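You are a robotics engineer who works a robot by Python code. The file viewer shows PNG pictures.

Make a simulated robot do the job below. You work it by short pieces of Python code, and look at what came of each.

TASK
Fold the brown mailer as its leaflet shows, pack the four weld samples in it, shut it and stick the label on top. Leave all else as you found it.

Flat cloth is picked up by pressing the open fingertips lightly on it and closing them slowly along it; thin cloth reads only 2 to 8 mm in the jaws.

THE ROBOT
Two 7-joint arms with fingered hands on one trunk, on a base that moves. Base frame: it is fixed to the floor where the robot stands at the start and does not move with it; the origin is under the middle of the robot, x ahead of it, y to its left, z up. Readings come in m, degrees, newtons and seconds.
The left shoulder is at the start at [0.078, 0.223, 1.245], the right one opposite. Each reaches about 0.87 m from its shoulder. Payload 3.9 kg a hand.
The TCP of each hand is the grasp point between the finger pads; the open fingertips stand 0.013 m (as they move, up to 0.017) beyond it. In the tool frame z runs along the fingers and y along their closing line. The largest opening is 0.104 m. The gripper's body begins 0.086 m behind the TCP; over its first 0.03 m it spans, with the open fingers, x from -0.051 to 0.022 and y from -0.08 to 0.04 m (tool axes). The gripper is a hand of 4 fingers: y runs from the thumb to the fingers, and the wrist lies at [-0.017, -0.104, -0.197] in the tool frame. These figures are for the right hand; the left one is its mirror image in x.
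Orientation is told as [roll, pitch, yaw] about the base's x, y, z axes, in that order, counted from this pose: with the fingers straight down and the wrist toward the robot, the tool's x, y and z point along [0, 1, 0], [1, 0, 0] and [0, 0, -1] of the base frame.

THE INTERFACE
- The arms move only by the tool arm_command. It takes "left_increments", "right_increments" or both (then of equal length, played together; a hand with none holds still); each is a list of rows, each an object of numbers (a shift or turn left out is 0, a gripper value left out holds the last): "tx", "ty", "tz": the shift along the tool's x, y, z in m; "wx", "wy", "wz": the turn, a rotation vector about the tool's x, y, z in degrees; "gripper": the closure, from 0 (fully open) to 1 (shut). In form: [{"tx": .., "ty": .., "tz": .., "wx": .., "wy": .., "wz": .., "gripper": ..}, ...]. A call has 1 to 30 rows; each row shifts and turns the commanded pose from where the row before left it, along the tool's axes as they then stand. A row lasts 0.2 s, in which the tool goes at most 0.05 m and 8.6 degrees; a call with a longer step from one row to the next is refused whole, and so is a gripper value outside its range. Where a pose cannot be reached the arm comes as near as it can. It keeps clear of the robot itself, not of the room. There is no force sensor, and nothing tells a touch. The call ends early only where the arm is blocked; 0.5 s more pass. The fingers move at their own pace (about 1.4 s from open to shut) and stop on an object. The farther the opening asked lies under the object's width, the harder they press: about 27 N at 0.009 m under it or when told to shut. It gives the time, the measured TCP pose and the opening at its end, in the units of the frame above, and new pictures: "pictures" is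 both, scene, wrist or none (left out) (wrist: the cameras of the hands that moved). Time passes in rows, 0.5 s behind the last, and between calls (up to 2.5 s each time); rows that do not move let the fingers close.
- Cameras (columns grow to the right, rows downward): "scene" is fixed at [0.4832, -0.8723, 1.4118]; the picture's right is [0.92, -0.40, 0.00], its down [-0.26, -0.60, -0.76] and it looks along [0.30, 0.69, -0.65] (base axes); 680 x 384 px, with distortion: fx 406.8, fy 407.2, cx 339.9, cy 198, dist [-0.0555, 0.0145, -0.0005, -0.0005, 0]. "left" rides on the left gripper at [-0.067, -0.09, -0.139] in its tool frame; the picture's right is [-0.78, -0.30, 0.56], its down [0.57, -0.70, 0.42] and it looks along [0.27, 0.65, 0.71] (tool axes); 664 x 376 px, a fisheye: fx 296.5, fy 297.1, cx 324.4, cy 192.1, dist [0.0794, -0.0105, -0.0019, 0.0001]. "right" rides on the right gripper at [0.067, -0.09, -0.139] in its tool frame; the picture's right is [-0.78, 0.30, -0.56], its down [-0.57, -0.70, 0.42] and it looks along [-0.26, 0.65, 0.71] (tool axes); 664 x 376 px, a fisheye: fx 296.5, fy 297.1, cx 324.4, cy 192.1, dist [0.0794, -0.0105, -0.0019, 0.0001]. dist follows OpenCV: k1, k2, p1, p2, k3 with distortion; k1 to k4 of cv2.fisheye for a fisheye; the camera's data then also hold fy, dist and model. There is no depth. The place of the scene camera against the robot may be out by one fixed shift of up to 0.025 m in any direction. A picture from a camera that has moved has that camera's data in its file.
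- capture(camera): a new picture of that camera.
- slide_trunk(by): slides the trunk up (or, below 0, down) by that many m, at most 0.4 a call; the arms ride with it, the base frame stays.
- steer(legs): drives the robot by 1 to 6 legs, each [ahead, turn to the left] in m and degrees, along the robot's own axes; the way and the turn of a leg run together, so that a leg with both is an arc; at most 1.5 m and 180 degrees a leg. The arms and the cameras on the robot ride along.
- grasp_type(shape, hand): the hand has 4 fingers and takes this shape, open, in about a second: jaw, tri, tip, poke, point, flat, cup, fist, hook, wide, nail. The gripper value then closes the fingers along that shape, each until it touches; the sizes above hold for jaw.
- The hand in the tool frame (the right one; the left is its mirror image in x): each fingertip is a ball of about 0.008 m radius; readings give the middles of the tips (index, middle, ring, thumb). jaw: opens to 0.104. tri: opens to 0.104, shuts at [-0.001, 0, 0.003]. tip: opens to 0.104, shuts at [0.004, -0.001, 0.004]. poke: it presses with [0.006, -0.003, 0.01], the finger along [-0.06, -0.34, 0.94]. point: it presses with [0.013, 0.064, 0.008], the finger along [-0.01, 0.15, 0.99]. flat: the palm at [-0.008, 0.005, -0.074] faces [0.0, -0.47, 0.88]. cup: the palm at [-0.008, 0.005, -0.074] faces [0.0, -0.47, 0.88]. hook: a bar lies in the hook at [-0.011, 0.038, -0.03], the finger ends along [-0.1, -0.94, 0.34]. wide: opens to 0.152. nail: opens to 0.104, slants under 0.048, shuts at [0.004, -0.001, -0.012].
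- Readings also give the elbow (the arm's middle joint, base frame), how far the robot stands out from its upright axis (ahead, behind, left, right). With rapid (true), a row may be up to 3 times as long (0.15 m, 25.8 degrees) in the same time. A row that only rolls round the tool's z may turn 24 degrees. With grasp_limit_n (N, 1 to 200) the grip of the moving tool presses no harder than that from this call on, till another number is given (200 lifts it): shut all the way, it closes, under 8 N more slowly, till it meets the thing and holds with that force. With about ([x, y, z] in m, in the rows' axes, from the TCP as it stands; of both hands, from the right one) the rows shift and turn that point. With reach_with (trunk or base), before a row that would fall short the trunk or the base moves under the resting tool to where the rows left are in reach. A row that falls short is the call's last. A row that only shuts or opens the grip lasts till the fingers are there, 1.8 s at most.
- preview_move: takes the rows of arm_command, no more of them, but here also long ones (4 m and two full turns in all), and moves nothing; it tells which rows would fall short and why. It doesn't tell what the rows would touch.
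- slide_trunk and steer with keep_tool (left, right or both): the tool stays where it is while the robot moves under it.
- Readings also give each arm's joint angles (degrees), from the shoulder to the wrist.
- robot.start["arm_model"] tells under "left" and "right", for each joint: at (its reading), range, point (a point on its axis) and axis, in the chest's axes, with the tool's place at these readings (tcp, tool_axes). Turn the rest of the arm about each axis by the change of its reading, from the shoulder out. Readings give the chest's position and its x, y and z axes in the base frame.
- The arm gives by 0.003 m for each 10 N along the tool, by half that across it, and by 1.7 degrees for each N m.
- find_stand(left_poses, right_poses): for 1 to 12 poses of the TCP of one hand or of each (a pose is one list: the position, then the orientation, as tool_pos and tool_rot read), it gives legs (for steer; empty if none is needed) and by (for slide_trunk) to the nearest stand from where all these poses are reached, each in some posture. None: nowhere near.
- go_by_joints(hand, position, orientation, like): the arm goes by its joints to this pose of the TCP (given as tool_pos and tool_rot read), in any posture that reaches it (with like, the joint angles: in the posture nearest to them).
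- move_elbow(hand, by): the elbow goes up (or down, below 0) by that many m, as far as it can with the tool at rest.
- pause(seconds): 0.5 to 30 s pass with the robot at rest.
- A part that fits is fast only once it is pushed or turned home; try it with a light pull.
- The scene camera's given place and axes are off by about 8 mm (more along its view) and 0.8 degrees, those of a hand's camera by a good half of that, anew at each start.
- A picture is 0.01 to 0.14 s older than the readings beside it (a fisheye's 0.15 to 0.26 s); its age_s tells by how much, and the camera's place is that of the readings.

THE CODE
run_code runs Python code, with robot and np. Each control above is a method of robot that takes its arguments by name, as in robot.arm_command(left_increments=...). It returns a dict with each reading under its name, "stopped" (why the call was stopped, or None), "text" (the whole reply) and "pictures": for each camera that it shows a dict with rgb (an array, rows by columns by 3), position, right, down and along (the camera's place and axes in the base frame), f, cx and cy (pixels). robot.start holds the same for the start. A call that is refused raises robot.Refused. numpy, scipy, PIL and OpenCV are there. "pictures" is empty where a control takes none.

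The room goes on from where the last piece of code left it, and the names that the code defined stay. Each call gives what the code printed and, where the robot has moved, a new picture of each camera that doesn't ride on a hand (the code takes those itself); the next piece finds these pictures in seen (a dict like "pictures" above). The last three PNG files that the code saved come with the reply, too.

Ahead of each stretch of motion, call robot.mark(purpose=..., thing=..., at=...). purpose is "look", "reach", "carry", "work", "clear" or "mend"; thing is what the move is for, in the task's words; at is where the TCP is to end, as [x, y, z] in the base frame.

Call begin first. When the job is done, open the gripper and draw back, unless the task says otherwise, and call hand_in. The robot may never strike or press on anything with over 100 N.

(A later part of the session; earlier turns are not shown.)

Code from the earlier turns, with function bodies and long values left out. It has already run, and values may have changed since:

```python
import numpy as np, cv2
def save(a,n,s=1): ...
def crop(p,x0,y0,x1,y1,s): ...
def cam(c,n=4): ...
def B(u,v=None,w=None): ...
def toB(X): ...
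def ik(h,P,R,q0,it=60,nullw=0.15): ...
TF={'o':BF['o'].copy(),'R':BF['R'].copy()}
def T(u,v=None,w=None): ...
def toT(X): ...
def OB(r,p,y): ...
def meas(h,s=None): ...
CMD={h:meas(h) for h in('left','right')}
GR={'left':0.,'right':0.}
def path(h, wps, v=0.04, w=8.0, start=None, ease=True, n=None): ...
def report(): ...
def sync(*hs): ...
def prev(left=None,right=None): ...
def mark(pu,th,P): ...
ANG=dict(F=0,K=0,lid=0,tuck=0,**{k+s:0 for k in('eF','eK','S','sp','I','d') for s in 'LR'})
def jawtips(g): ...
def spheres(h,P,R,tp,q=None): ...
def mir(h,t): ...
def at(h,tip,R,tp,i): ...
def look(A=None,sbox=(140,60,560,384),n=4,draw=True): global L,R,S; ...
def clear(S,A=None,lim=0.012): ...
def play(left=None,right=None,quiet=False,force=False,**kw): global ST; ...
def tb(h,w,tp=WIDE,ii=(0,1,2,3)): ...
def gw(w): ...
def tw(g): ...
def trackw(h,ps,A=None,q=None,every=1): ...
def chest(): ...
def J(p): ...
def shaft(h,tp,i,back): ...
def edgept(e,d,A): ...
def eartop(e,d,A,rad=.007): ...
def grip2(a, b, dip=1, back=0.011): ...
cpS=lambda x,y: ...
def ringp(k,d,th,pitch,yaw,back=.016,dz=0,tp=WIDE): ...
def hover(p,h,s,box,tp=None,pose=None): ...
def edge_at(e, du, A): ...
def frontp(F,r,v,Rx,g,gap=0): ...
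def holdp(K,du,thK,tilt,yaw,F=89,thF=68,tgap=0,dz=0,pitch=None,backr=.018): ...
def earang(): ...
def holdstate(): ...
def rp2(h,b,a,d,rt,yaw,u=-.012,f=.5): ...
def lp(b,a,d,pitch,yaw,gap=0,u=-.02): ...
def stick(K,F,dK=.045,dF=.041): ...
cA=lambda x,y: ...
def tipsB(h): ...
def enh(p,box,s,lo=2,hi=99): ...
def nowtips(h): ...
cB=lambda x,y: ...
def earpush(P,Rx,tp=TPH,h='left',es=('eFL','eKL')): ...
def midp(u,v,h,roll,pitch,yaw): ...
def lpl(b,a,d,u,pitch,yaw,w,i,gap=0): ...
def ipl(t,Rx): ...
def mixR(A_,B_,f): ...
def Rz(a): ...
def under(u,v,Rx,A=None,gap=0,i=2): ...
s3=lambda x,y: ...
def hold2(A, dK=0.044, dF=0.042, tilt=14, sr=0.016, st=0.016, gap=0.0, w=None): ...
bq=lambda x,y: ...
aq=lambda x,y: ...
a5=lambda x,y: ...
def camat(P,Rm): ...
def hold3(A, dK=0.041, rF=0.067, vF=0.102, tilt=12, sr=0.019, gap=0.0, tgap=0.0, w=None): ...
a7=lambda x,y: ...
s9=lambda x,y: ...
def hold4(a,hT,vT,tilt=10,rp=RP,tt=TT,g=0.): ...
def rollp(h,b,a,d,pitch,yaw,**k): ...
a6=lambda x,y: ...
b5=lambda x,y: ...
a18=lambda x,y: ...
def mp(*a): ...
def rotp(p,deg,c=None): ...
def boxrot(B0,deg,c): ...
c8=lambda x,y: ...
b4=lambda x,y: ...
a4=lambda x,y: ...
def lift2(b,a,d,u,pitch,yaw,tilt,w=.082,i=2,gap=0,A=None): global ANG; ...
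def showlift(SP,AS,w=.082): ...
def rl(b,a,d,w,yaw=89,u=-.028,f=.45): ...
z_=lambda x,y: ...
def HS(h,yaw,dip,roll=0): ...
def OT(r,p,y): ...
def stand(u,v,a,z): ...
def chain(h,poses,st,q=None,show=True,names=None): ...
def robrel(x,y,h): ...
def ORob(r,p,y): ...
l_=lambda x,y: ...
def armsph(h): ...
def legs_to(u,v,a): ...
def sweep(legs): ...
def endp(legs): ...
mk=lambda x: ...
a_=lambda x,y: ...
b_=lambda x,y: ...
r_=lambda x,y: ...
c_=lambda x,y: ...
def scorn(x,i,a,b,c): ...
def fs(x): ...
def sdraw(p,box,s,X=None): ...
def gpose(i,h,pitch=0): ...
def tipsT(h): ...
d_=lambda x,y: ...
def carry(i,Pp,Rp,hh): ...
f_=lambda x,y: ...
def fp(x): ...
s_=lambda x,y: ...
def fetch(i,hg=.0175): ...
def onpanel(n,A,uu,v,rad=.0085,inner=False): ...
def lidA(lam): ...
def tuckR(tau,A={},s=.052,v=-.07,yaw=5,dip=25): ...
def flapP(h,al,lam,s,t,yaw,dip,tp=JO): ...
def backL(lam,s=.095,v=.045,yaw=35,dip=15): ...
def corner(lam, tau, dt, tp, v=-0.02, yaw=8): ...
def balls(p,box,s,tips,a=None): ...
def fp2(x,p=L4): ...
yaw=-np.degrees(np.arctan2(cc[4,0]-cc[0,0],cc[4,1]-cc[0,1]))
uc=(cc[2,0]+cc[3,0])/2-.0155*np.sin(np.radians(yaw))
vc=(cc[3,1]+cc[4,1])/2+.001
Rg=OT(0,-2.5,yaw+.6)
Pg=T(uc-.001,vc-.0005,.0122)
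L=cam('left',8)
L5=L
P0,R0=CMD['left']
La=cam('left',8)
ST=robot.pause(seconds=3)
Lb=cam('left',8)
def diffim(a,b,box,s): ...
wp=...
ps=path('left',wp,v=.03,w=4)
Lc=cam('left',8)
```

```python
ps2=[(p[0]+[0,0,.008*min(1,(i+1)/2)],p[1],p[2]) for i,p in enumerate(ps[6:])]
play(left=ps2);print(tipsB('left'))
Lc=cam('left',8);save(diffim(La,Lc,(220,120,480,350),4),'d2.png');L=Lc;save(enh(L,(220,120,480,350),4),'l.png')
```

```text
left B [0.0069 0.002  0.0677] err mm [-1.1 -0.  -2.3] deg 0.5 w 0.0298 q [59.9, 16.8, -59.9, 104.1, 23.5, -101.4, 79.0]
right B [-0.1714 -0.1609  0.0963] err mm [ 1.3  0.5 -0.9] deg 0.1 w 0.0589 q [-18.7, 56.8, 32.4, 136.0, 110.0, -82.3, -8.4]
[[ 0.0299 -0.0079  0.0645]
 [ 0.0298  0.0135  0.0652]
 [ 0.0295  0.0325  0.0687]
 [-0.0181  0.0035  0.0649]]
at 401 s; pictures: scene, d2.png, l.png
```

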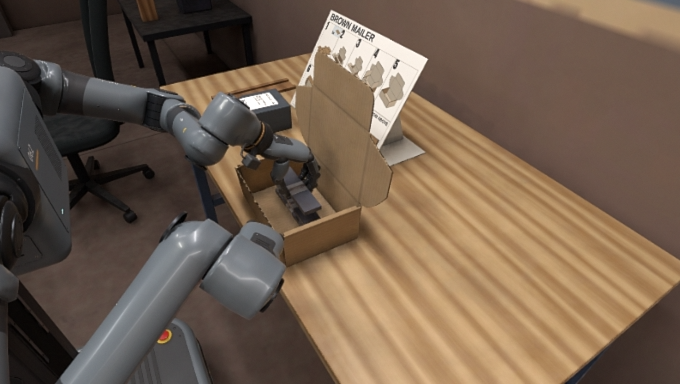

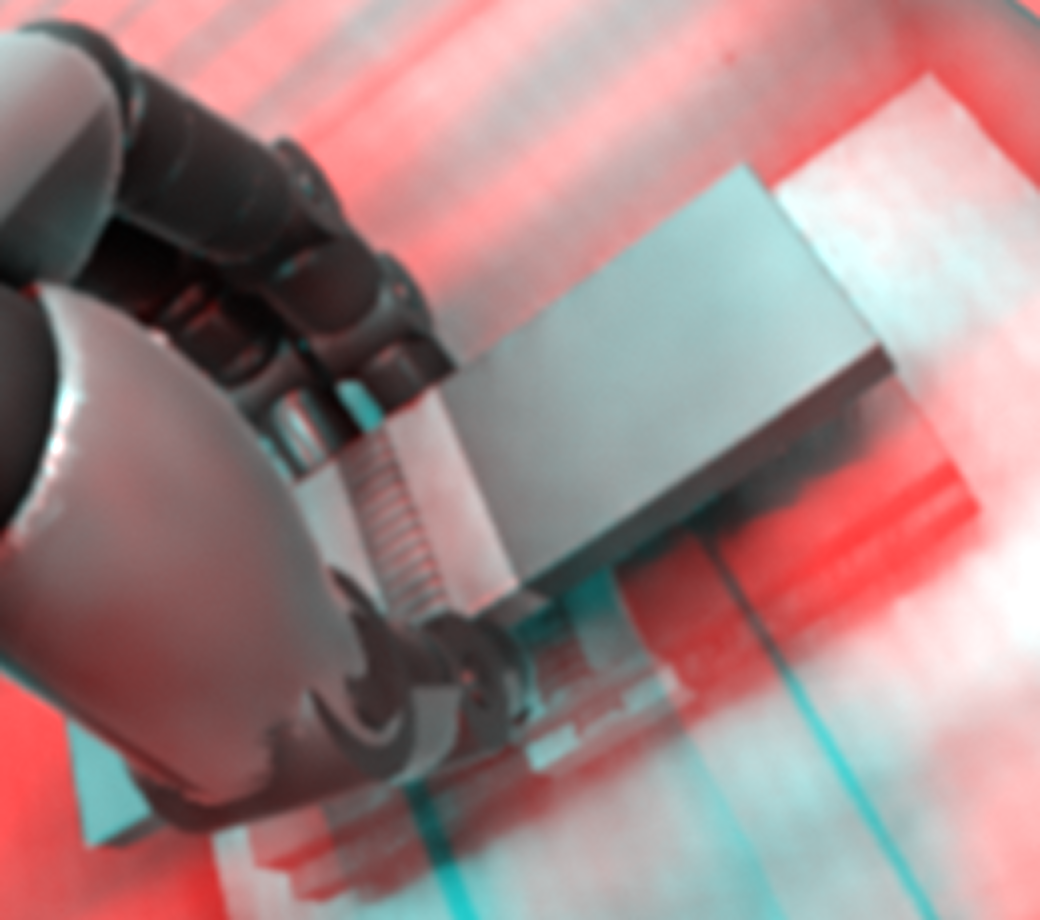

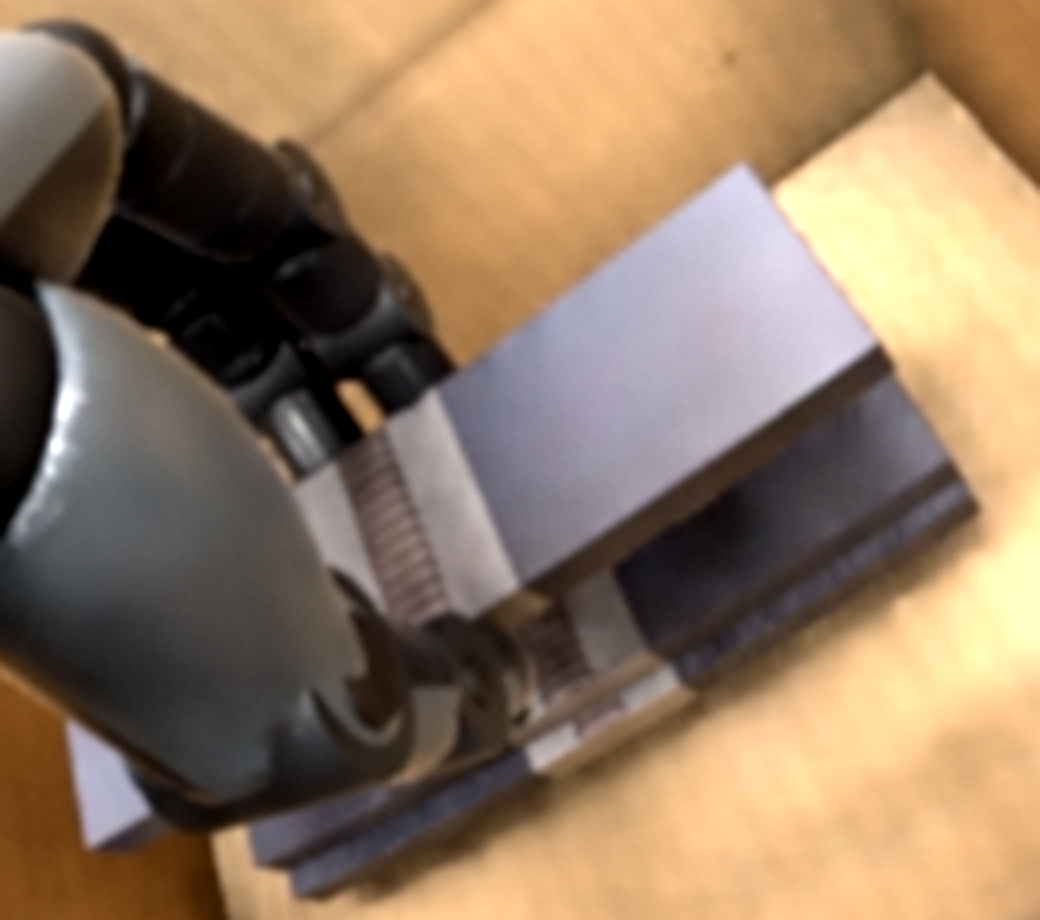

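```python
Pp=B(.0085,.002,.040);Rp=OB(0,-2,0)
ps=path('left',[(Pp+[0,0,.008],Rp,None,.013),(Pp,Rp,None,.005)],v=.02,w=5)
play(left=ps)
if abs(toB(meas('left')[0])[2]-.039)<.005: play(left=[(Pp+[0,0,.001],Rp,gw(.054))])
print(tipsB('left'))
S=cam('scene',16);L=cam('left',8)
save(enh(S,(265,160,345,235),14),'s.png');save(enh(L,(220,120,480,350),4),'l.png')
```

```text
left B [0.0057 0.0012 0.0404] err mm [-2.8 -0.8  0.4] deg 0.5 w 0.0298 q [57.8, 16.7, -62.2, 102.7, 21.5, -98.7, 79.6]
right B [-0.1718 -0.1607  0.0966] err mm [ 0.9  0.6 -0.6] deg 0.1 w 0.0589 q [-18.7, 56.8, 32.4, 136.0, 110.0, -82.3, -8.4]
left B [0.0062 0.0004 0.0393] err mm [-2.3 -1.6 -1.7] deg 0.7 w 0.0364 q [57.7, 16.7, -62.2, 102.8, 21.5, -98.8, 79.6]
right B [-0.1718 -0.1609  0.0964] err mm [ 0.9  0.4 -0.8] deg 0.1 w 0.0589 q [-18.7, 56.8, 32.4, 136.0, 110.0, -82.3, -8.4]
[[ 0.0315 -0.0085  0.0359]
 [ 0.0315  0.0115  0.0356]
 [ 0.0319  0.0323  0.0396]
 [-0.0202  0.0016  0.0366]]
at 404 s; pictures: scene, s.png, l.png
```

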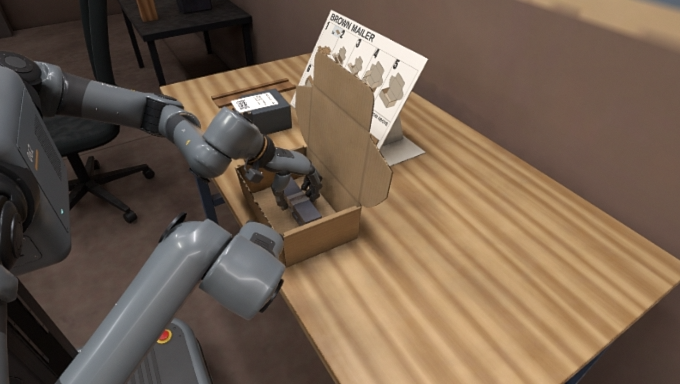

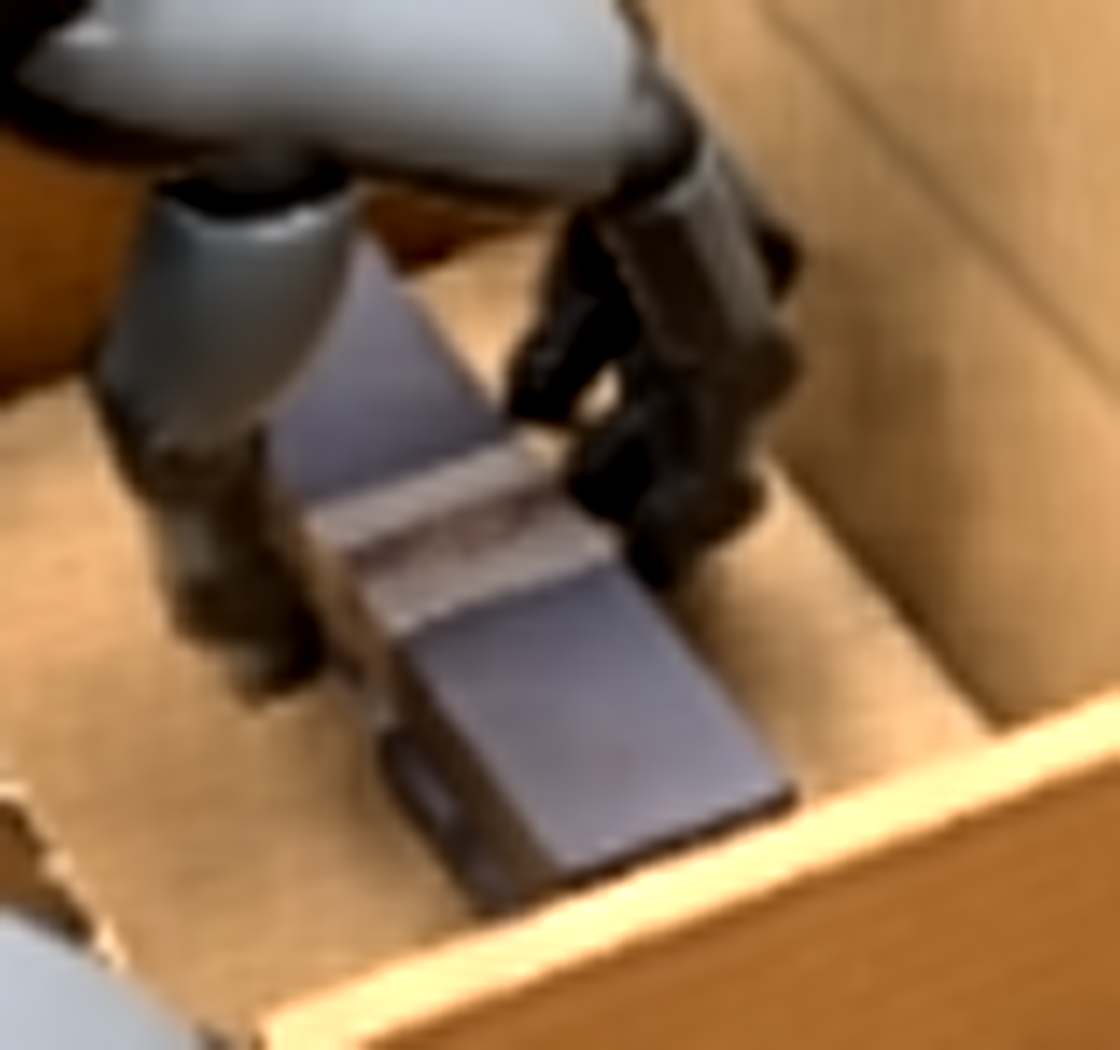

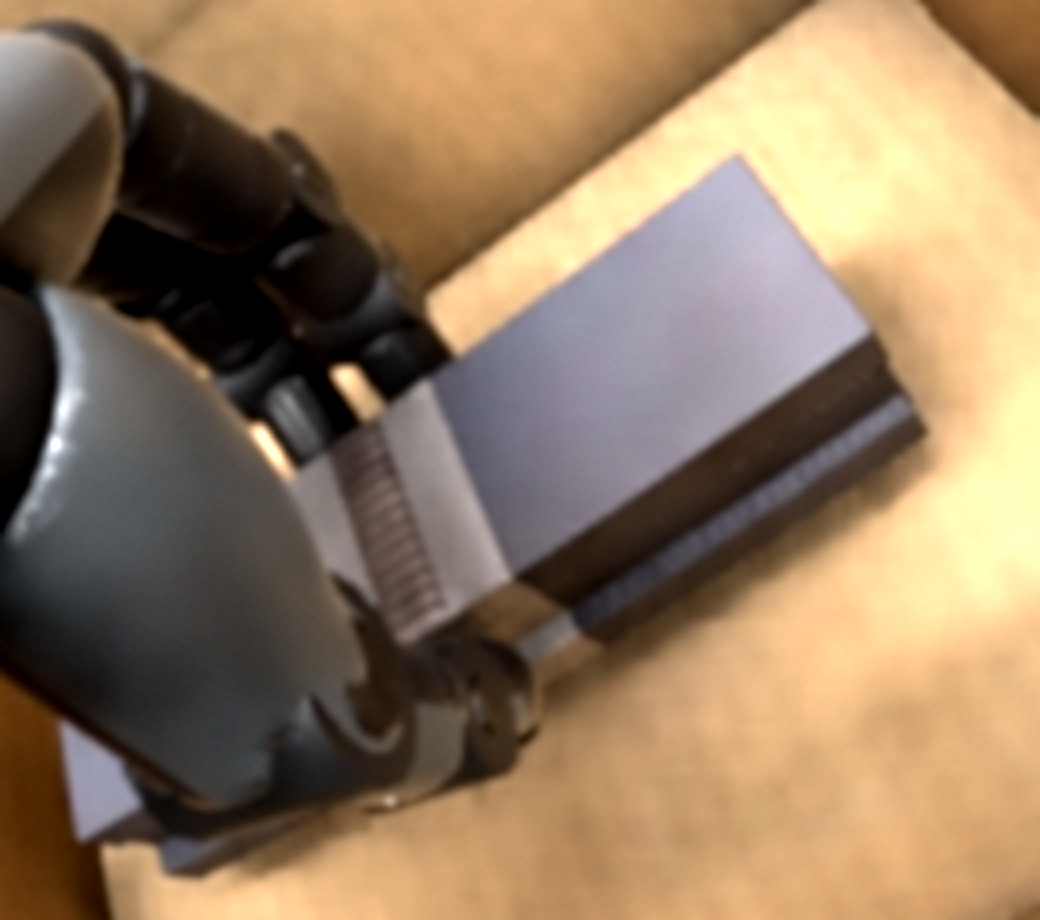

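```python
print(nowtips('left'),GR)
L=cam('left',4);save(enh(L,(220,120,480,350),4),'l.png')
```

```text
[[ 0.0397 -0.008   0.036 ]
 [ 0.0401  0.0121  0.036 ]
 [ 0.0385  0.0334  0.04  ]
 [-0.0294  0.0031  0.035 ]] {'left': 0.6447368421052632, 'right': 0.46153846153846145}
at 404 s; pictures: scene, l.png
```

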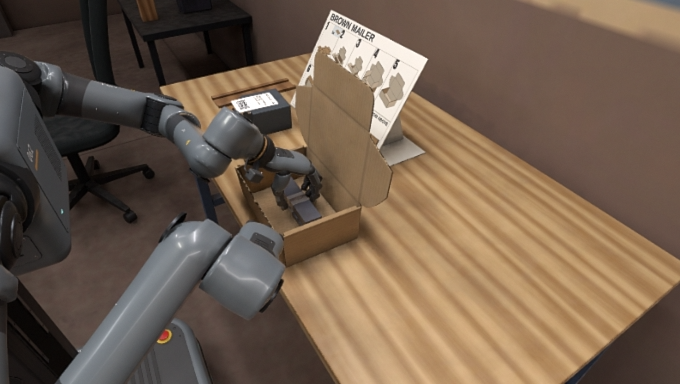

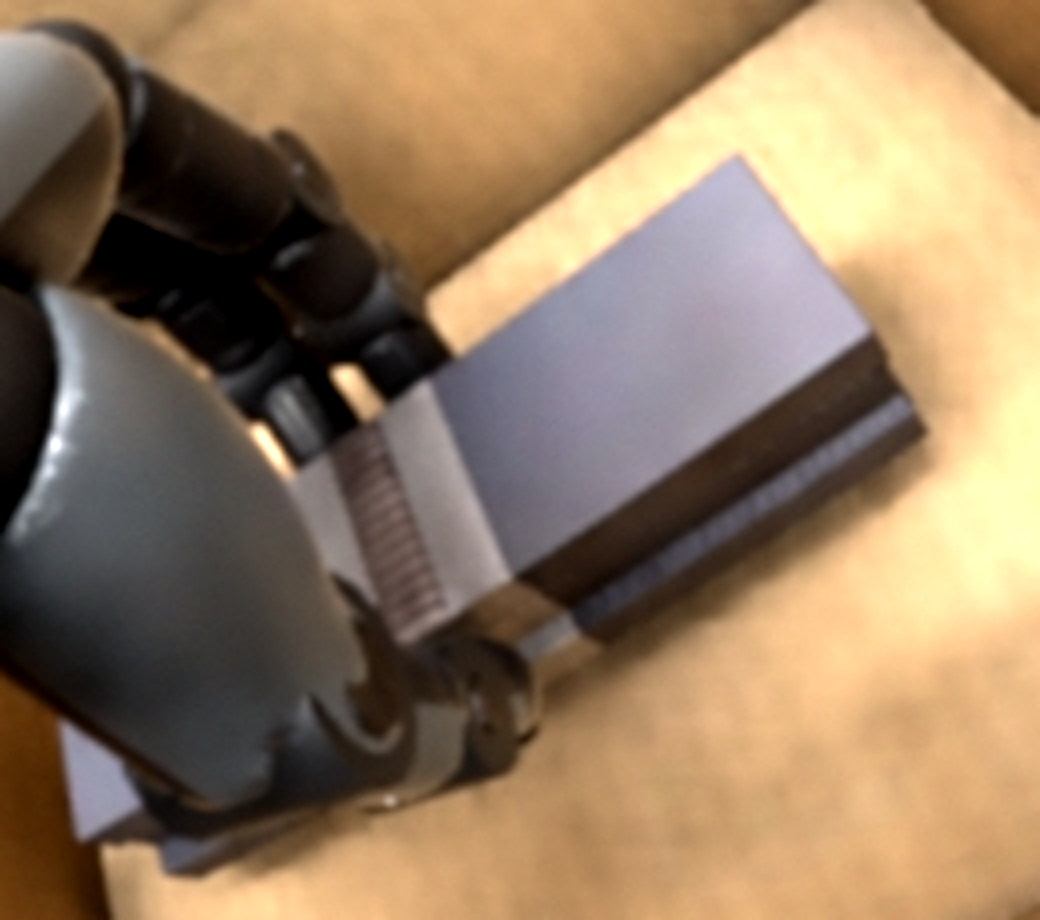

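```python
ST=robot.pause(seconds=.5);print(ST['left_gripper_width'])
assert ST['left_gripper_width']>.048
mark('clear','the packed weld samples',meas('left')[0]+[0,0,.173])
ST=robot.slide_trunk(by=.173);sync();print(ST['stopped'],ST['chest position']);report()
look(n=8)
```

```text
0.0529
None [0.1198, -0.1937, 1.2195]
left B [0.0065 0.0003 0.2114] err mm [0. 0. 0.] deg 0.0 w 0.0529 q [58.0, 17.1, -62.6, 102.9, 22.0, -98.5, 80.0]
right B [-0.1719 -0.1615  0.2675] err mm [0. 0. 0.] deg 0.0 w 0.0589 q [-18.8, 56.9, 32.4, 136.0, 110.0, -82.2, -8.4]
at 407 s; pictures: scene, l.png, r.png, s.png
```

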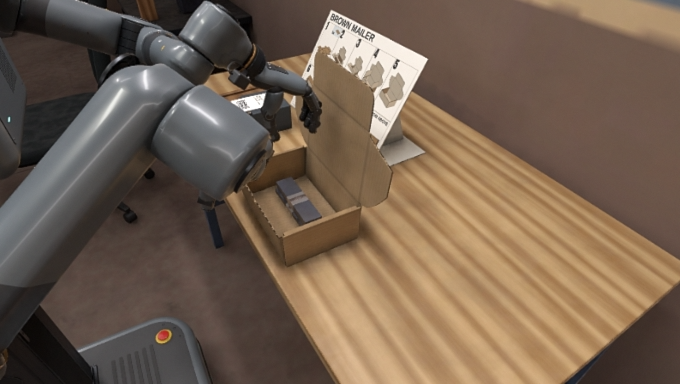

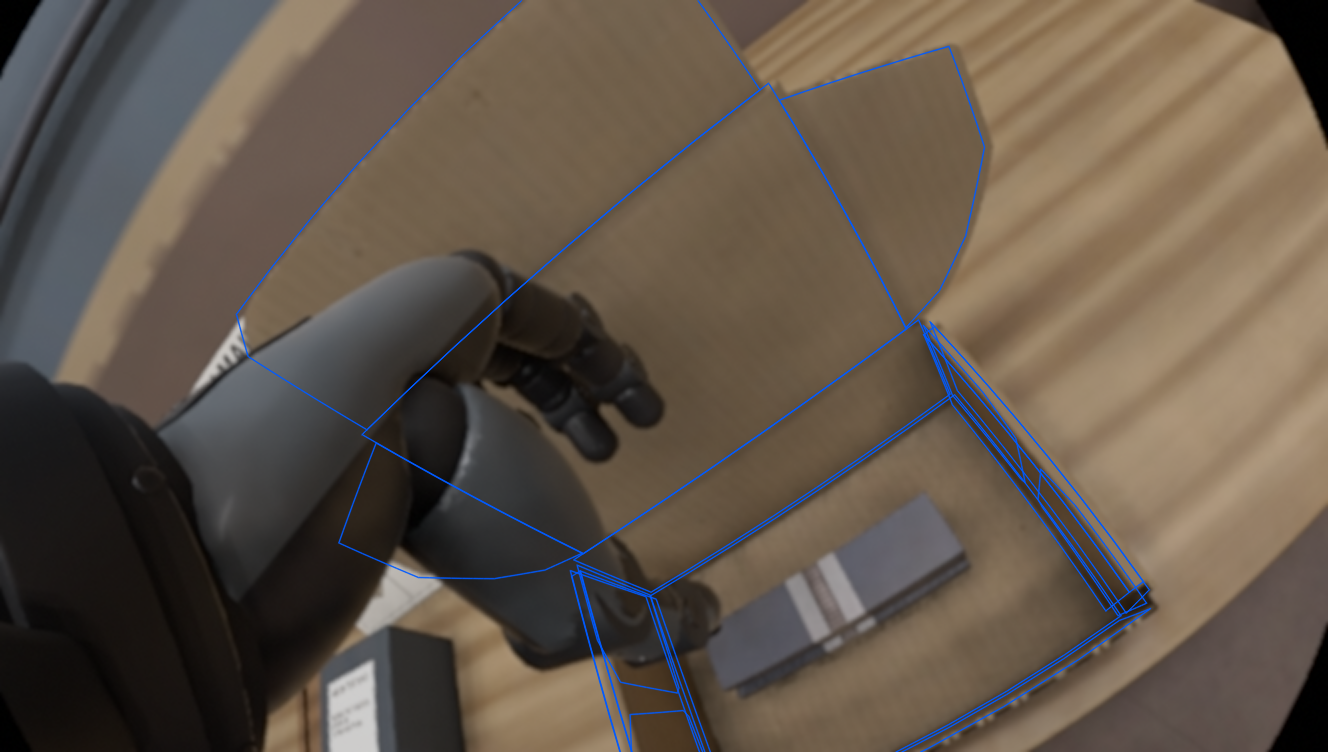

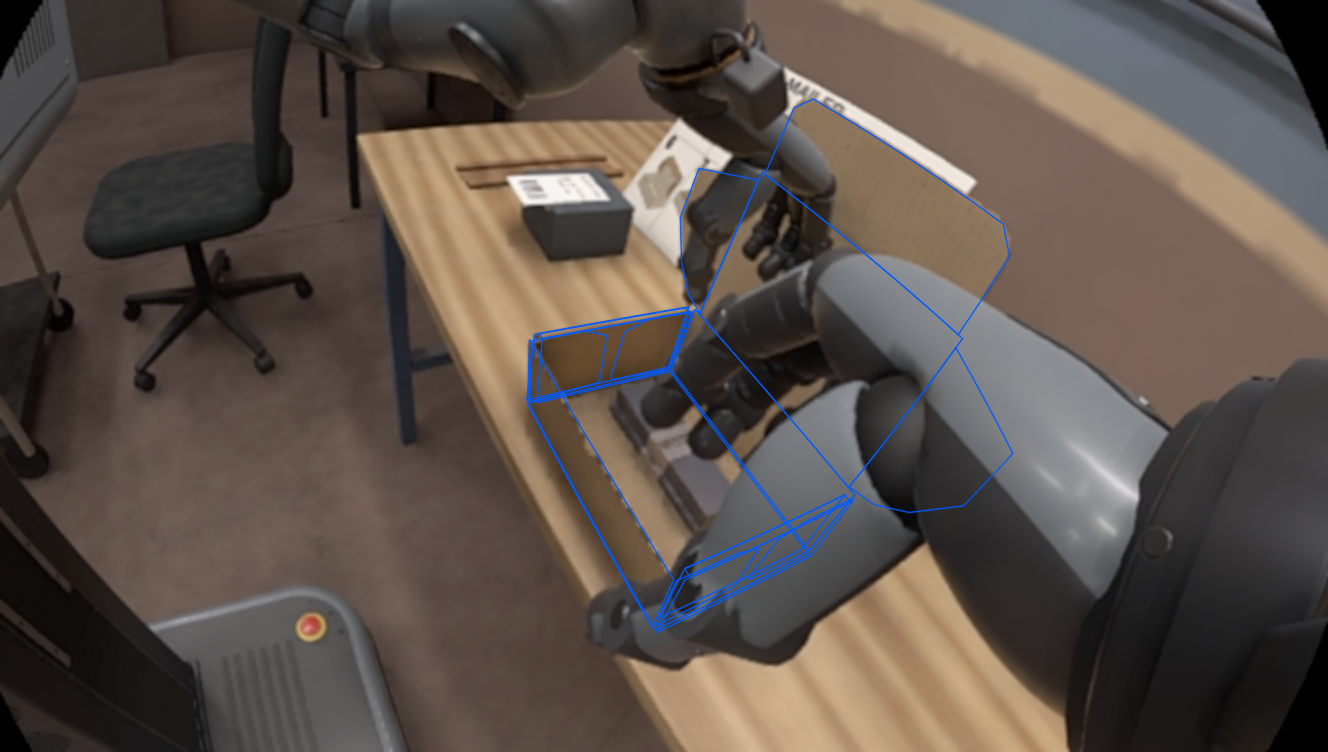

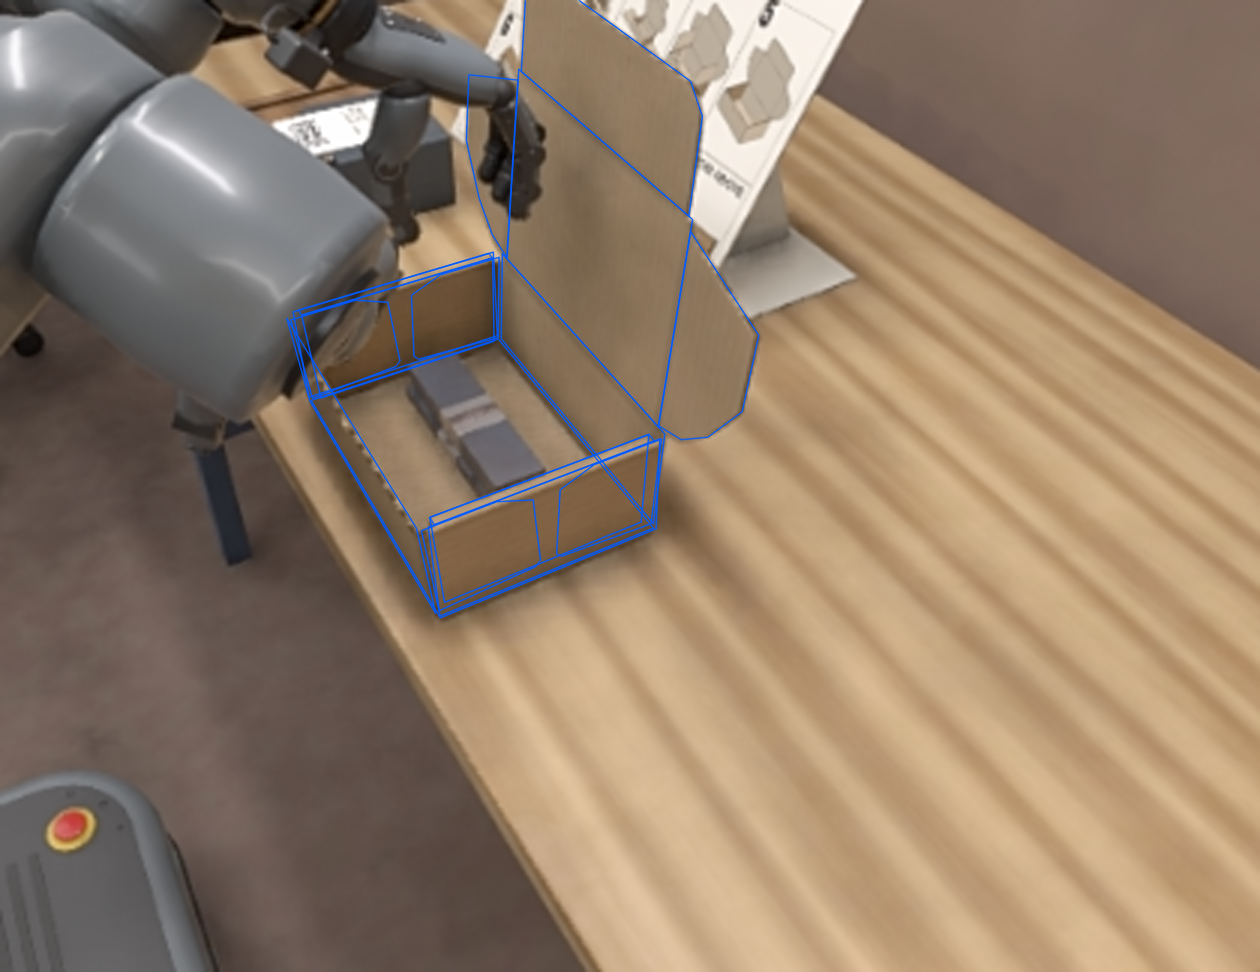

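```python
TL=np.array([mir('left',t) for t in ST['left_fingertips']]);TR=np.array(ST['right_fingertips']);print(TL,TR)
TP={'left':TL,'right':TR}
def tuckR(tau,A={},s=.05,v=-.068,yaw=0,dip=25,rad=.0075): return at('right',onpanel('tuck',{**A,'tuck':tau},.316+s,v,rad),HS('right',yaw,dip),TR,2)
def flapP(h,al,lam,s,t,yaw,dip,rad=.0075):
    n,sg=('dL',1) if h=='left' else('dR',-1);return at(h,onpanel(n,{'lid':lidA(lam),n:al},.162+s,sg*(.111+t),rad),HS(h,yaw,dip),TP[h],0)
def backL(lam,s=.088,v=.045,yaw=45,dip=15,rad=.0075): return at('left',onpanel('lid',{'lid':lidA(lam)},.162+s,v,rad,inner=True),HS('left',yaw,dip),TL,0)
def tipat(h,b,Rm,i): return at(h,B(*b),Rm,TP[h],i)
def track2(pl,pr,A=None,every=1,lim=.012,tpl=None,tpr=None):
    c,Rch=chest();q={h:np.array(ST[h+'_joint angles']) for h in TP};D={'left':pl or [(*CMD['left'],GR['left'])],'right':pr or [(*CMD['right'],GR['right'])]};N=max(map(len,D.values()))
    for i in range(N):
        o='';SS={}
        for h in D:
            P,Rm,g=D[h][min(i,len(D[h])-1)];q[h],e,m=ik(h,Rch.T@(P-c),Rch.T@Rm,q[h],it=20,nullw=.1);tp=tw(g) if h=='left' else jawtips(g)
            SS[h]=spheres(h,P,Rm,tp,q[h])
            if i<len(D[h]) and len(D[h])>1: o+=' | %s %s q4 %d m%d%s %s'%(h[0],tb(h,(P,Rm),tp,(0,))[0],q[h][3],m,' E%.3f'%e if e>.002 else '',clear(SS[h],(A[min(i,len(A)-1)] if isinstance(A,list) else A),lim))
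        d=(np.linalg.norm(SS['left'][:,None,:3]-SS['right'][None,:,:3],axis=2)-SS['left'][:,None,3]-SS['right'][None,:,3]).min()
        if i%every==0 or i==N-1: print(i,'LR%d'%(d*1000),o)
LAM0=180-ANG['K']-ANG['lid'];print(LAM0)
gl,gr=GR['left'],GR['right']
wl=[(*tipat('left',(.03,.06,.195),OB(-40,0,25),0),None),(*backL(LAM0,rad=.022),None),(*backL(LAM0,rad=.008),None,.01)]
wr=[(*tipat('right',(-.03,-.15,.31),HS('right',-18,40),2),None),(*tipat('right',(.10,-.135,.318),HS('right',-3,27),2),None),(*tuckR(0,rad=.018),None,.025)]
pl=path('left',wl,v=.035,w=7.5);pr=path('right',wr,v=.04,w=7.5);print(len(pl),len(pr))
track2(pl,pr,lim=.02)
```

```text
[[ 0.0096  0.0348  0.0032]
 [-0.0108  0.0353  0.0041]
 [-0.0329  0.0348  0.0003]
 [-0.0007 -0.0356  0.0029]] [[ 0.0099  0.0348  0.0039]
 [-0.0109  0.036   0.0031]
 [-0.0334  0.0359  0.    ]
 [ 0.0002 -0.0369  0.0029]]
96.01453342416418
15 13
0 LR65  | l [0.04, -0.001, 0.208] q4 105 m18  | r [-0.146, -0.129, 0.283] q4 134 m9 
1 LR78  | l [0.036, 0.014, 0.207] q4 111 m21  | r [-0.128, -0.127, 0.301] q4 132 m11 
2 LR90  | l [0.034, 0.027, 0.206] q4 115 m23  | r [-0.106, -0.125, 0.317] q4 129 m14 
3 LR104  | l [0.033, 0.039, 0.204] q4 117 m26  | r [-0.081, -0.123, 0.329] q4 126 m17 
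4 LR124  | l [0.032, 0.048, 0.201] q4 119 m24  | r [-0.053, -0.122, 0.338] q4 123 m20 
5 LR148  | l [0.031, 0.055, 0.198] q4 120 m23  | r [-0.022, -0.12, 0.343] q4 120 m23 
6 LR168  | l [0.03, 0.059, 0.195] q4 120 m23  | r [0.022, -0.118, 0.349] q4 115 m28 
7 LR188  | l [0.032, 0.06, 0.192] q4 119 m24  | r [0.067, -0.115, 0.353] q4 109 m34 
8 LR201  | l [0.037, 0.057, 0.189] q4 115 m28  | r [0.097, -0.112, 0.355] q4 106 m37 
9 LR200  | l [0.046, 0.053, 0.184] q4 110 m33  | r [0.111, -0.102, 0.352] q4 105 m38 tuck:16(#33)
10 LR184  | l [0.056, 0.048, 0.18] q4 103 m31  | r [0.122, -0.084, 0.343] q4 105 m38 tuck:5(#33)
11 LR159  | l [0.066, 0.045, 0.176] q4 97 m25  | r [0.127, -0.059, 0.33] q4 107 m36 tuck:9(#20)
12 LR145  | l [0.074, 0.045, 0.174] q4 90 m21 lid:14(#7) | r [0.127, -0.046, 0.322] q4 108 m35 tuck:10(#20)
13 LR144  | l [0.083, 0.044, 0.173] q4 89 m19 lid:4(#7)
14 LR144  | l [0.088, 0.045, 0.172] q4 88 m18 lid:0(#7)
at 407 s; pictures: none, as the robot has not moved
```

```python
wr=[(*tipat('right',(-.02,-.15,.31),HS('right',-15,38),2),None),(*tipat('right',(.115,-.14,.322),HS('right',-3,27),2),None),(*tuckR(0,rad=.02),None,.025)]
pr=path('right',wr,v=.04,w=7.5)
track2(pl,pr,lim=.02,every=1)
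mark('reach','tuck flap of the lid',pr[-1][0])
play(left=pl,right=pr)
print(tipsB('left'),tipsB('right'))
look()
```

```text
0 LR65  | l [0.04, -0.001, 0.208] q4 105 m18  | r [-0.145, -0.128, 0.282] q4 134 m9 
1 LR77  | l [0.036, 0.014, 0.207] q4 111 m21  | r [-0.126, -0.126, 0.3] q4 132 m11 
2 LR89  | l [0.034, 0.027, 0.206] q4 115 m23  | r [-0.103, -0.124, 0.315] q4 129 m14 
3 LR105  | l [0.033, 0.039, 0.204] q4 117 m26  | r [-0.077, -0.123, 0.328] q4 127 m16 
4 LR126  | l [0.032, 0.048, 0.201] q4 119 m24  | r [-0.048, -0.122, 0.337] q4 123 m20 
5 LR152  | l [0.031, 0.055, 0.198] q4 120 m23  | r [-0.016, -0.121, 0.344] q4 120 m23 
6 LR171  | l [0.03, 0.059, 0.195] q4 120 m23  | r [0.03, -0.12, 0.351] q4 114 m29 
7 LR196  | l [0.032, 0.06, 0.192] q4 119 m24  | r [0.079, -0.118, 0.356] q4 106 m37 
8 LR214  | l [0.037, 0.057, 0.189] q4 115 m28  | r [0.112, -0.117, 0.358] q4 102 m41 
9 LR213  | l [0.046, 0.053, 0.184] q4 110 m33  | r [0.121, -0.109, 0.356] q4 102 m41 
10 LR190  | l [0.056, 0.048, 0.18] q4 103 m31  | r [0.127, -0.089, 0.346] q4 104 m39 tuck:13(#33)
11 LR161  | l [0.066, 0.045, 0.176] q4 97 m25  | r [0.13, -0.061, 0.331] q4 106 m37 tuck:11(#20)
12 LR145  | l [0.074, 0.045, 0.174] q4 90 m21 lid:14(#7) | r [0.129, -0.046, 0.322] q4 107 m36 tuck:12(#20)
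13 LR144  | l [0.083, 0.044, 0.173] q4 89 m19 lid:4(#7)
14 LR144  | l [0.088, 0.045, 0.172] q4 88 m18 lid:0(#7)
left B [0.0576 0.0257 0.1645] err mm [-1.1  1.3  0.3] deg 0.2 w 0.0528 q [17.3, 13.0, -54.9, 91.1, -54.1, -53.0, 162.1]
right B [ 0.0949 -0.0535  0.3165] err mm [1.6 0.4 1.4] deg 0.1 w 0.0578 q [24.6, 55.0, -12.9, 107.8, 90.5, -45.2, 47.7]
[[ 0.0861  0.0463  0.1731]
 [ 0.0825  0.0487  0.1524]
 [ 0.0764  0.0562  0.1328]
 [ 0.0343 -0.0014  0.1629]] [[ 0.1297 -0.0458  0.3238]
 [ 0.1309 -0.0553  0.3053]
 [ 0.1309 -0.0675  0.2862]
 [ 0.058  -0.0508  0.3155]]
at 410 s; pictures: scene, l.png, r.png, s.png
```

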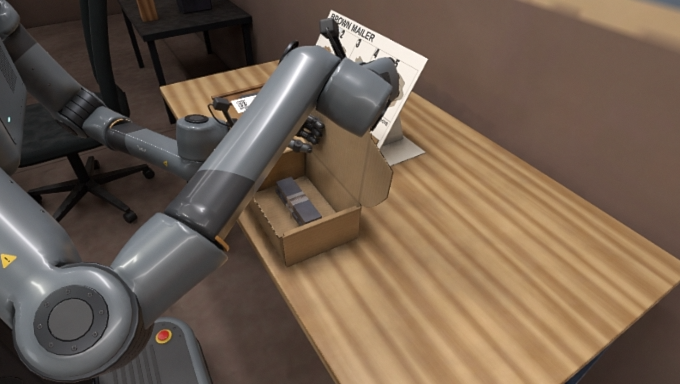

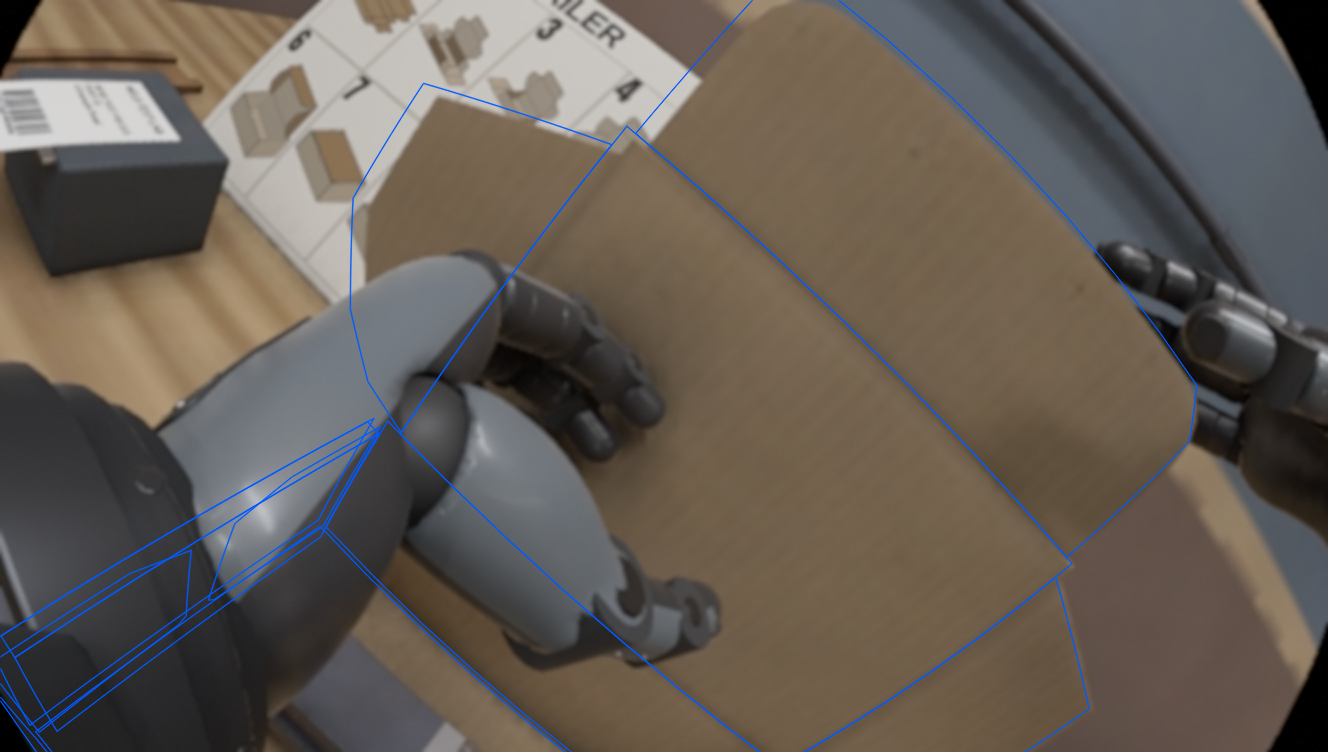

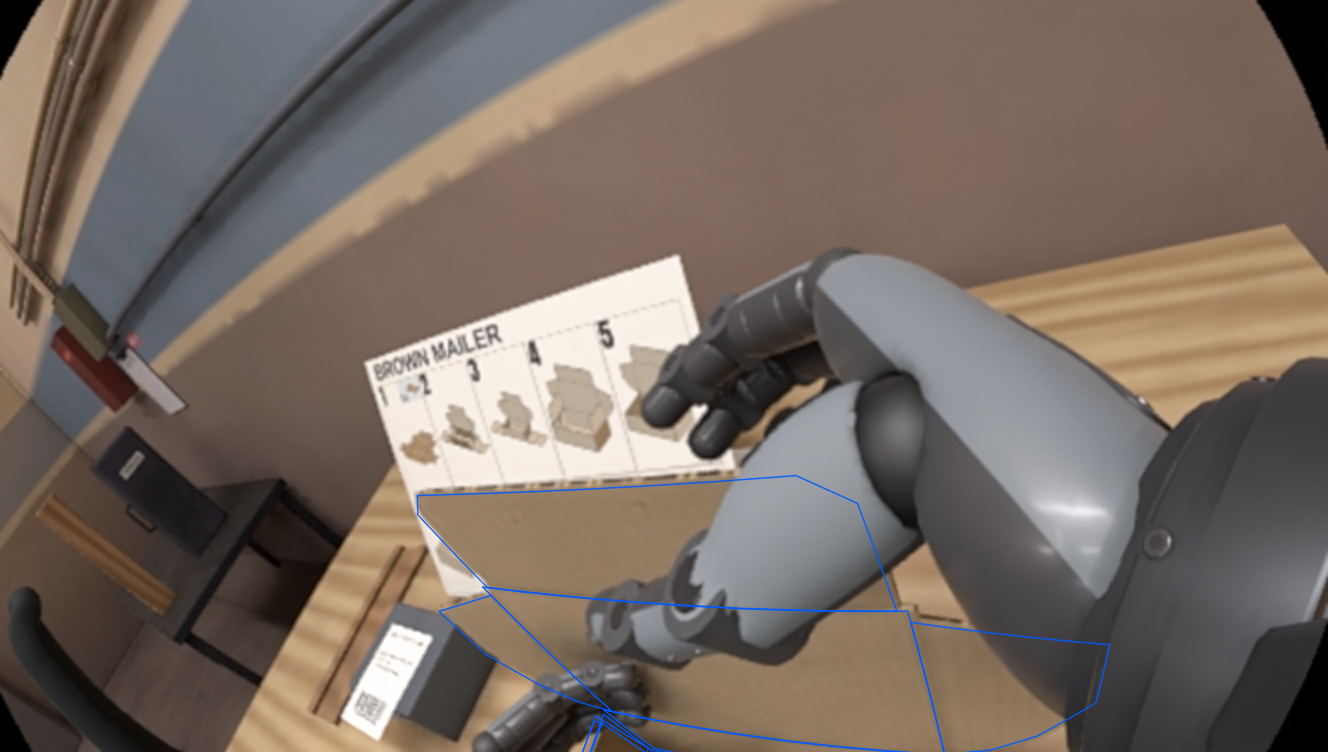

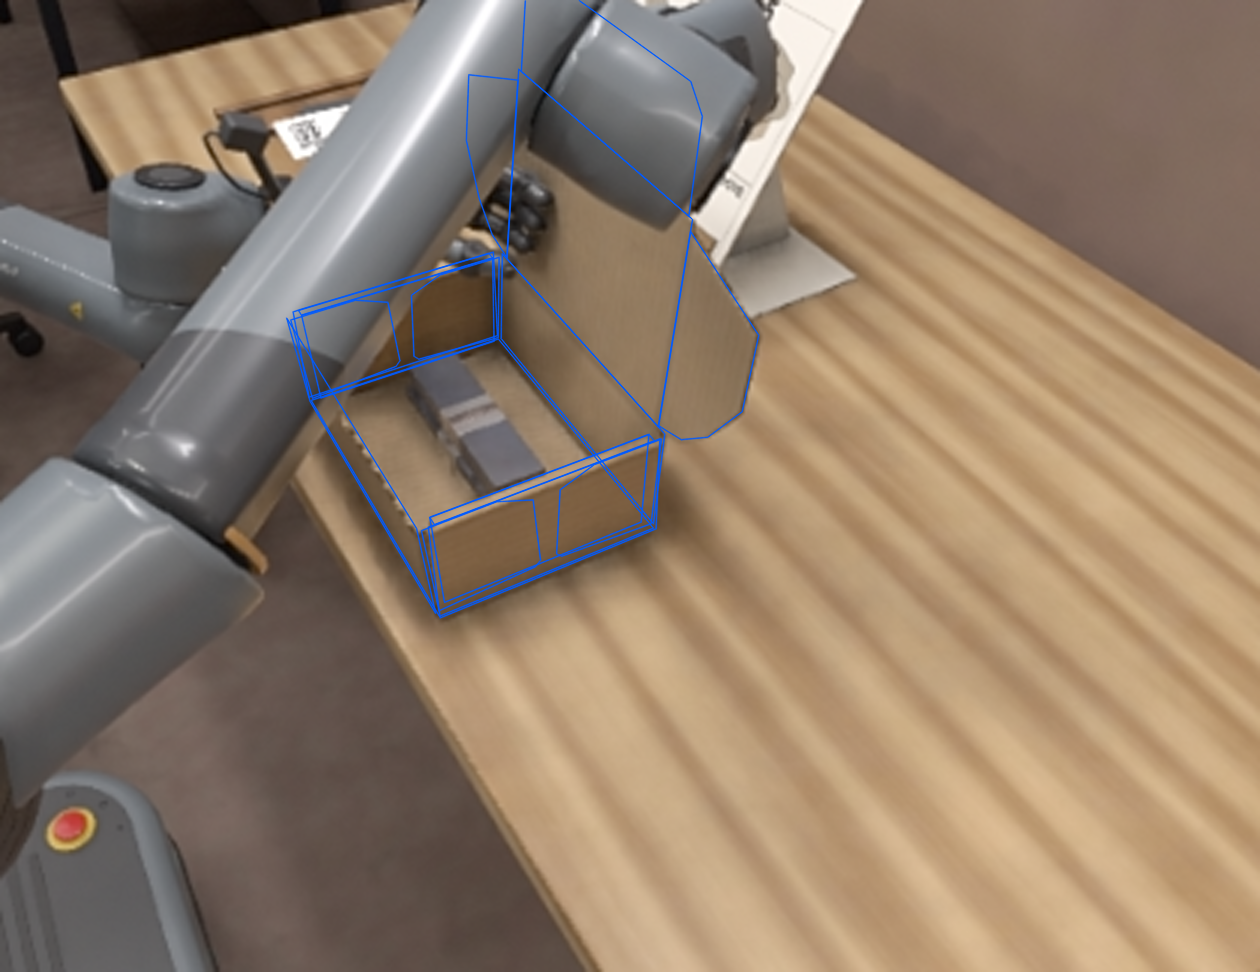

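```python
taus=[0,15,30,45,60,75,90,100,106]
wr=[(*tuckR(t,s=.053-.007*t/106),None) for t in taus]
pr=path('right',wr,v=.014,w=5);print(len(pr))
pl=[(*backL(LAM0,rad=r),gl) for r in(.006,.004)]
track2(pl,[(*w[:2],gr) for w in wr],[{'tuck':t} for t in taus],lim=.012)
mark('work','tuck flap of the lid',pr[-1][0])
play(left=pl,right=pr)
ANG['tuck']=106
print(tipsB('left'),tipsB('right'))
look()
```

```text
9
0 LR147  | l [0.09, 0.045, 0.172] q4 89 m15 lid:-2(#7) | r [0.117, -0.046, 0.327] q4 110 m33 tuck:-2(#20)
1 LR135  | l [0.092, 0.045, 0.172] q4 88 m18 lid:-4(#7) | r [0.103, -0.046, 0.328] q4 113 m30 tuck:0(#33)
2 LR125  | r [0.09, -0.046, 0.326] q4 116 m27 tuck:0(#33)
3 LR115  | r [0.078, -0.046, 0.32] q4 119 m24 tuck:0(#33)
4 LR106  | r [0.068, -0.046, 0.312] q4 120 m23 tuck:1(#33)
5 LR99  | r [0.06, -0.046, 0.301] q4 121 m22 tuck:1(#33)
6 LR94  | r [0.056, -0.046, 0.29] q4 122 m21 tuck:1(#33)
7 LR89  | r [0.055, -0.046, 0.282] q4 121 m22 tuck:1(#33)
8 LR86  | r [0.055, -0.046, 0.277] q4 121 m22 tuck:1(#33)
left B [0.0608 0.0243 0.1631] err mm [-1.8 -0.1 -0.7] deg 0.4 w 0.0523 q [17.4, 12.6, -54.8, 90.2, -54.2, -53.1, 162.5]
right B [ 0.0188 -0.0539  0.2762] err mm [ 0.1 -0.   6.6] deg 0.9 w 0.0571 q [6.1, 58.2, -7.5, 122.2, 88.7, -38.6, 46.8]
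[[ 0.0902  0.0446  0.1716]
 [ 0.0861  0.0488  0.1516]
 [ 0.0793  0.0549  0.1313]
 [ 0.0377 -0.0029  0.1617]] [[ 0.0535 -0.0462  0.2841]
 [ 0.0547 -0.0554  0.265 ]
 [ 0.0552 -0.0679  0.2465]
 [-0.0181 -0.0512  0.2746]]
at 412 s; pictures: scene, l.png, r.png, s.png
```

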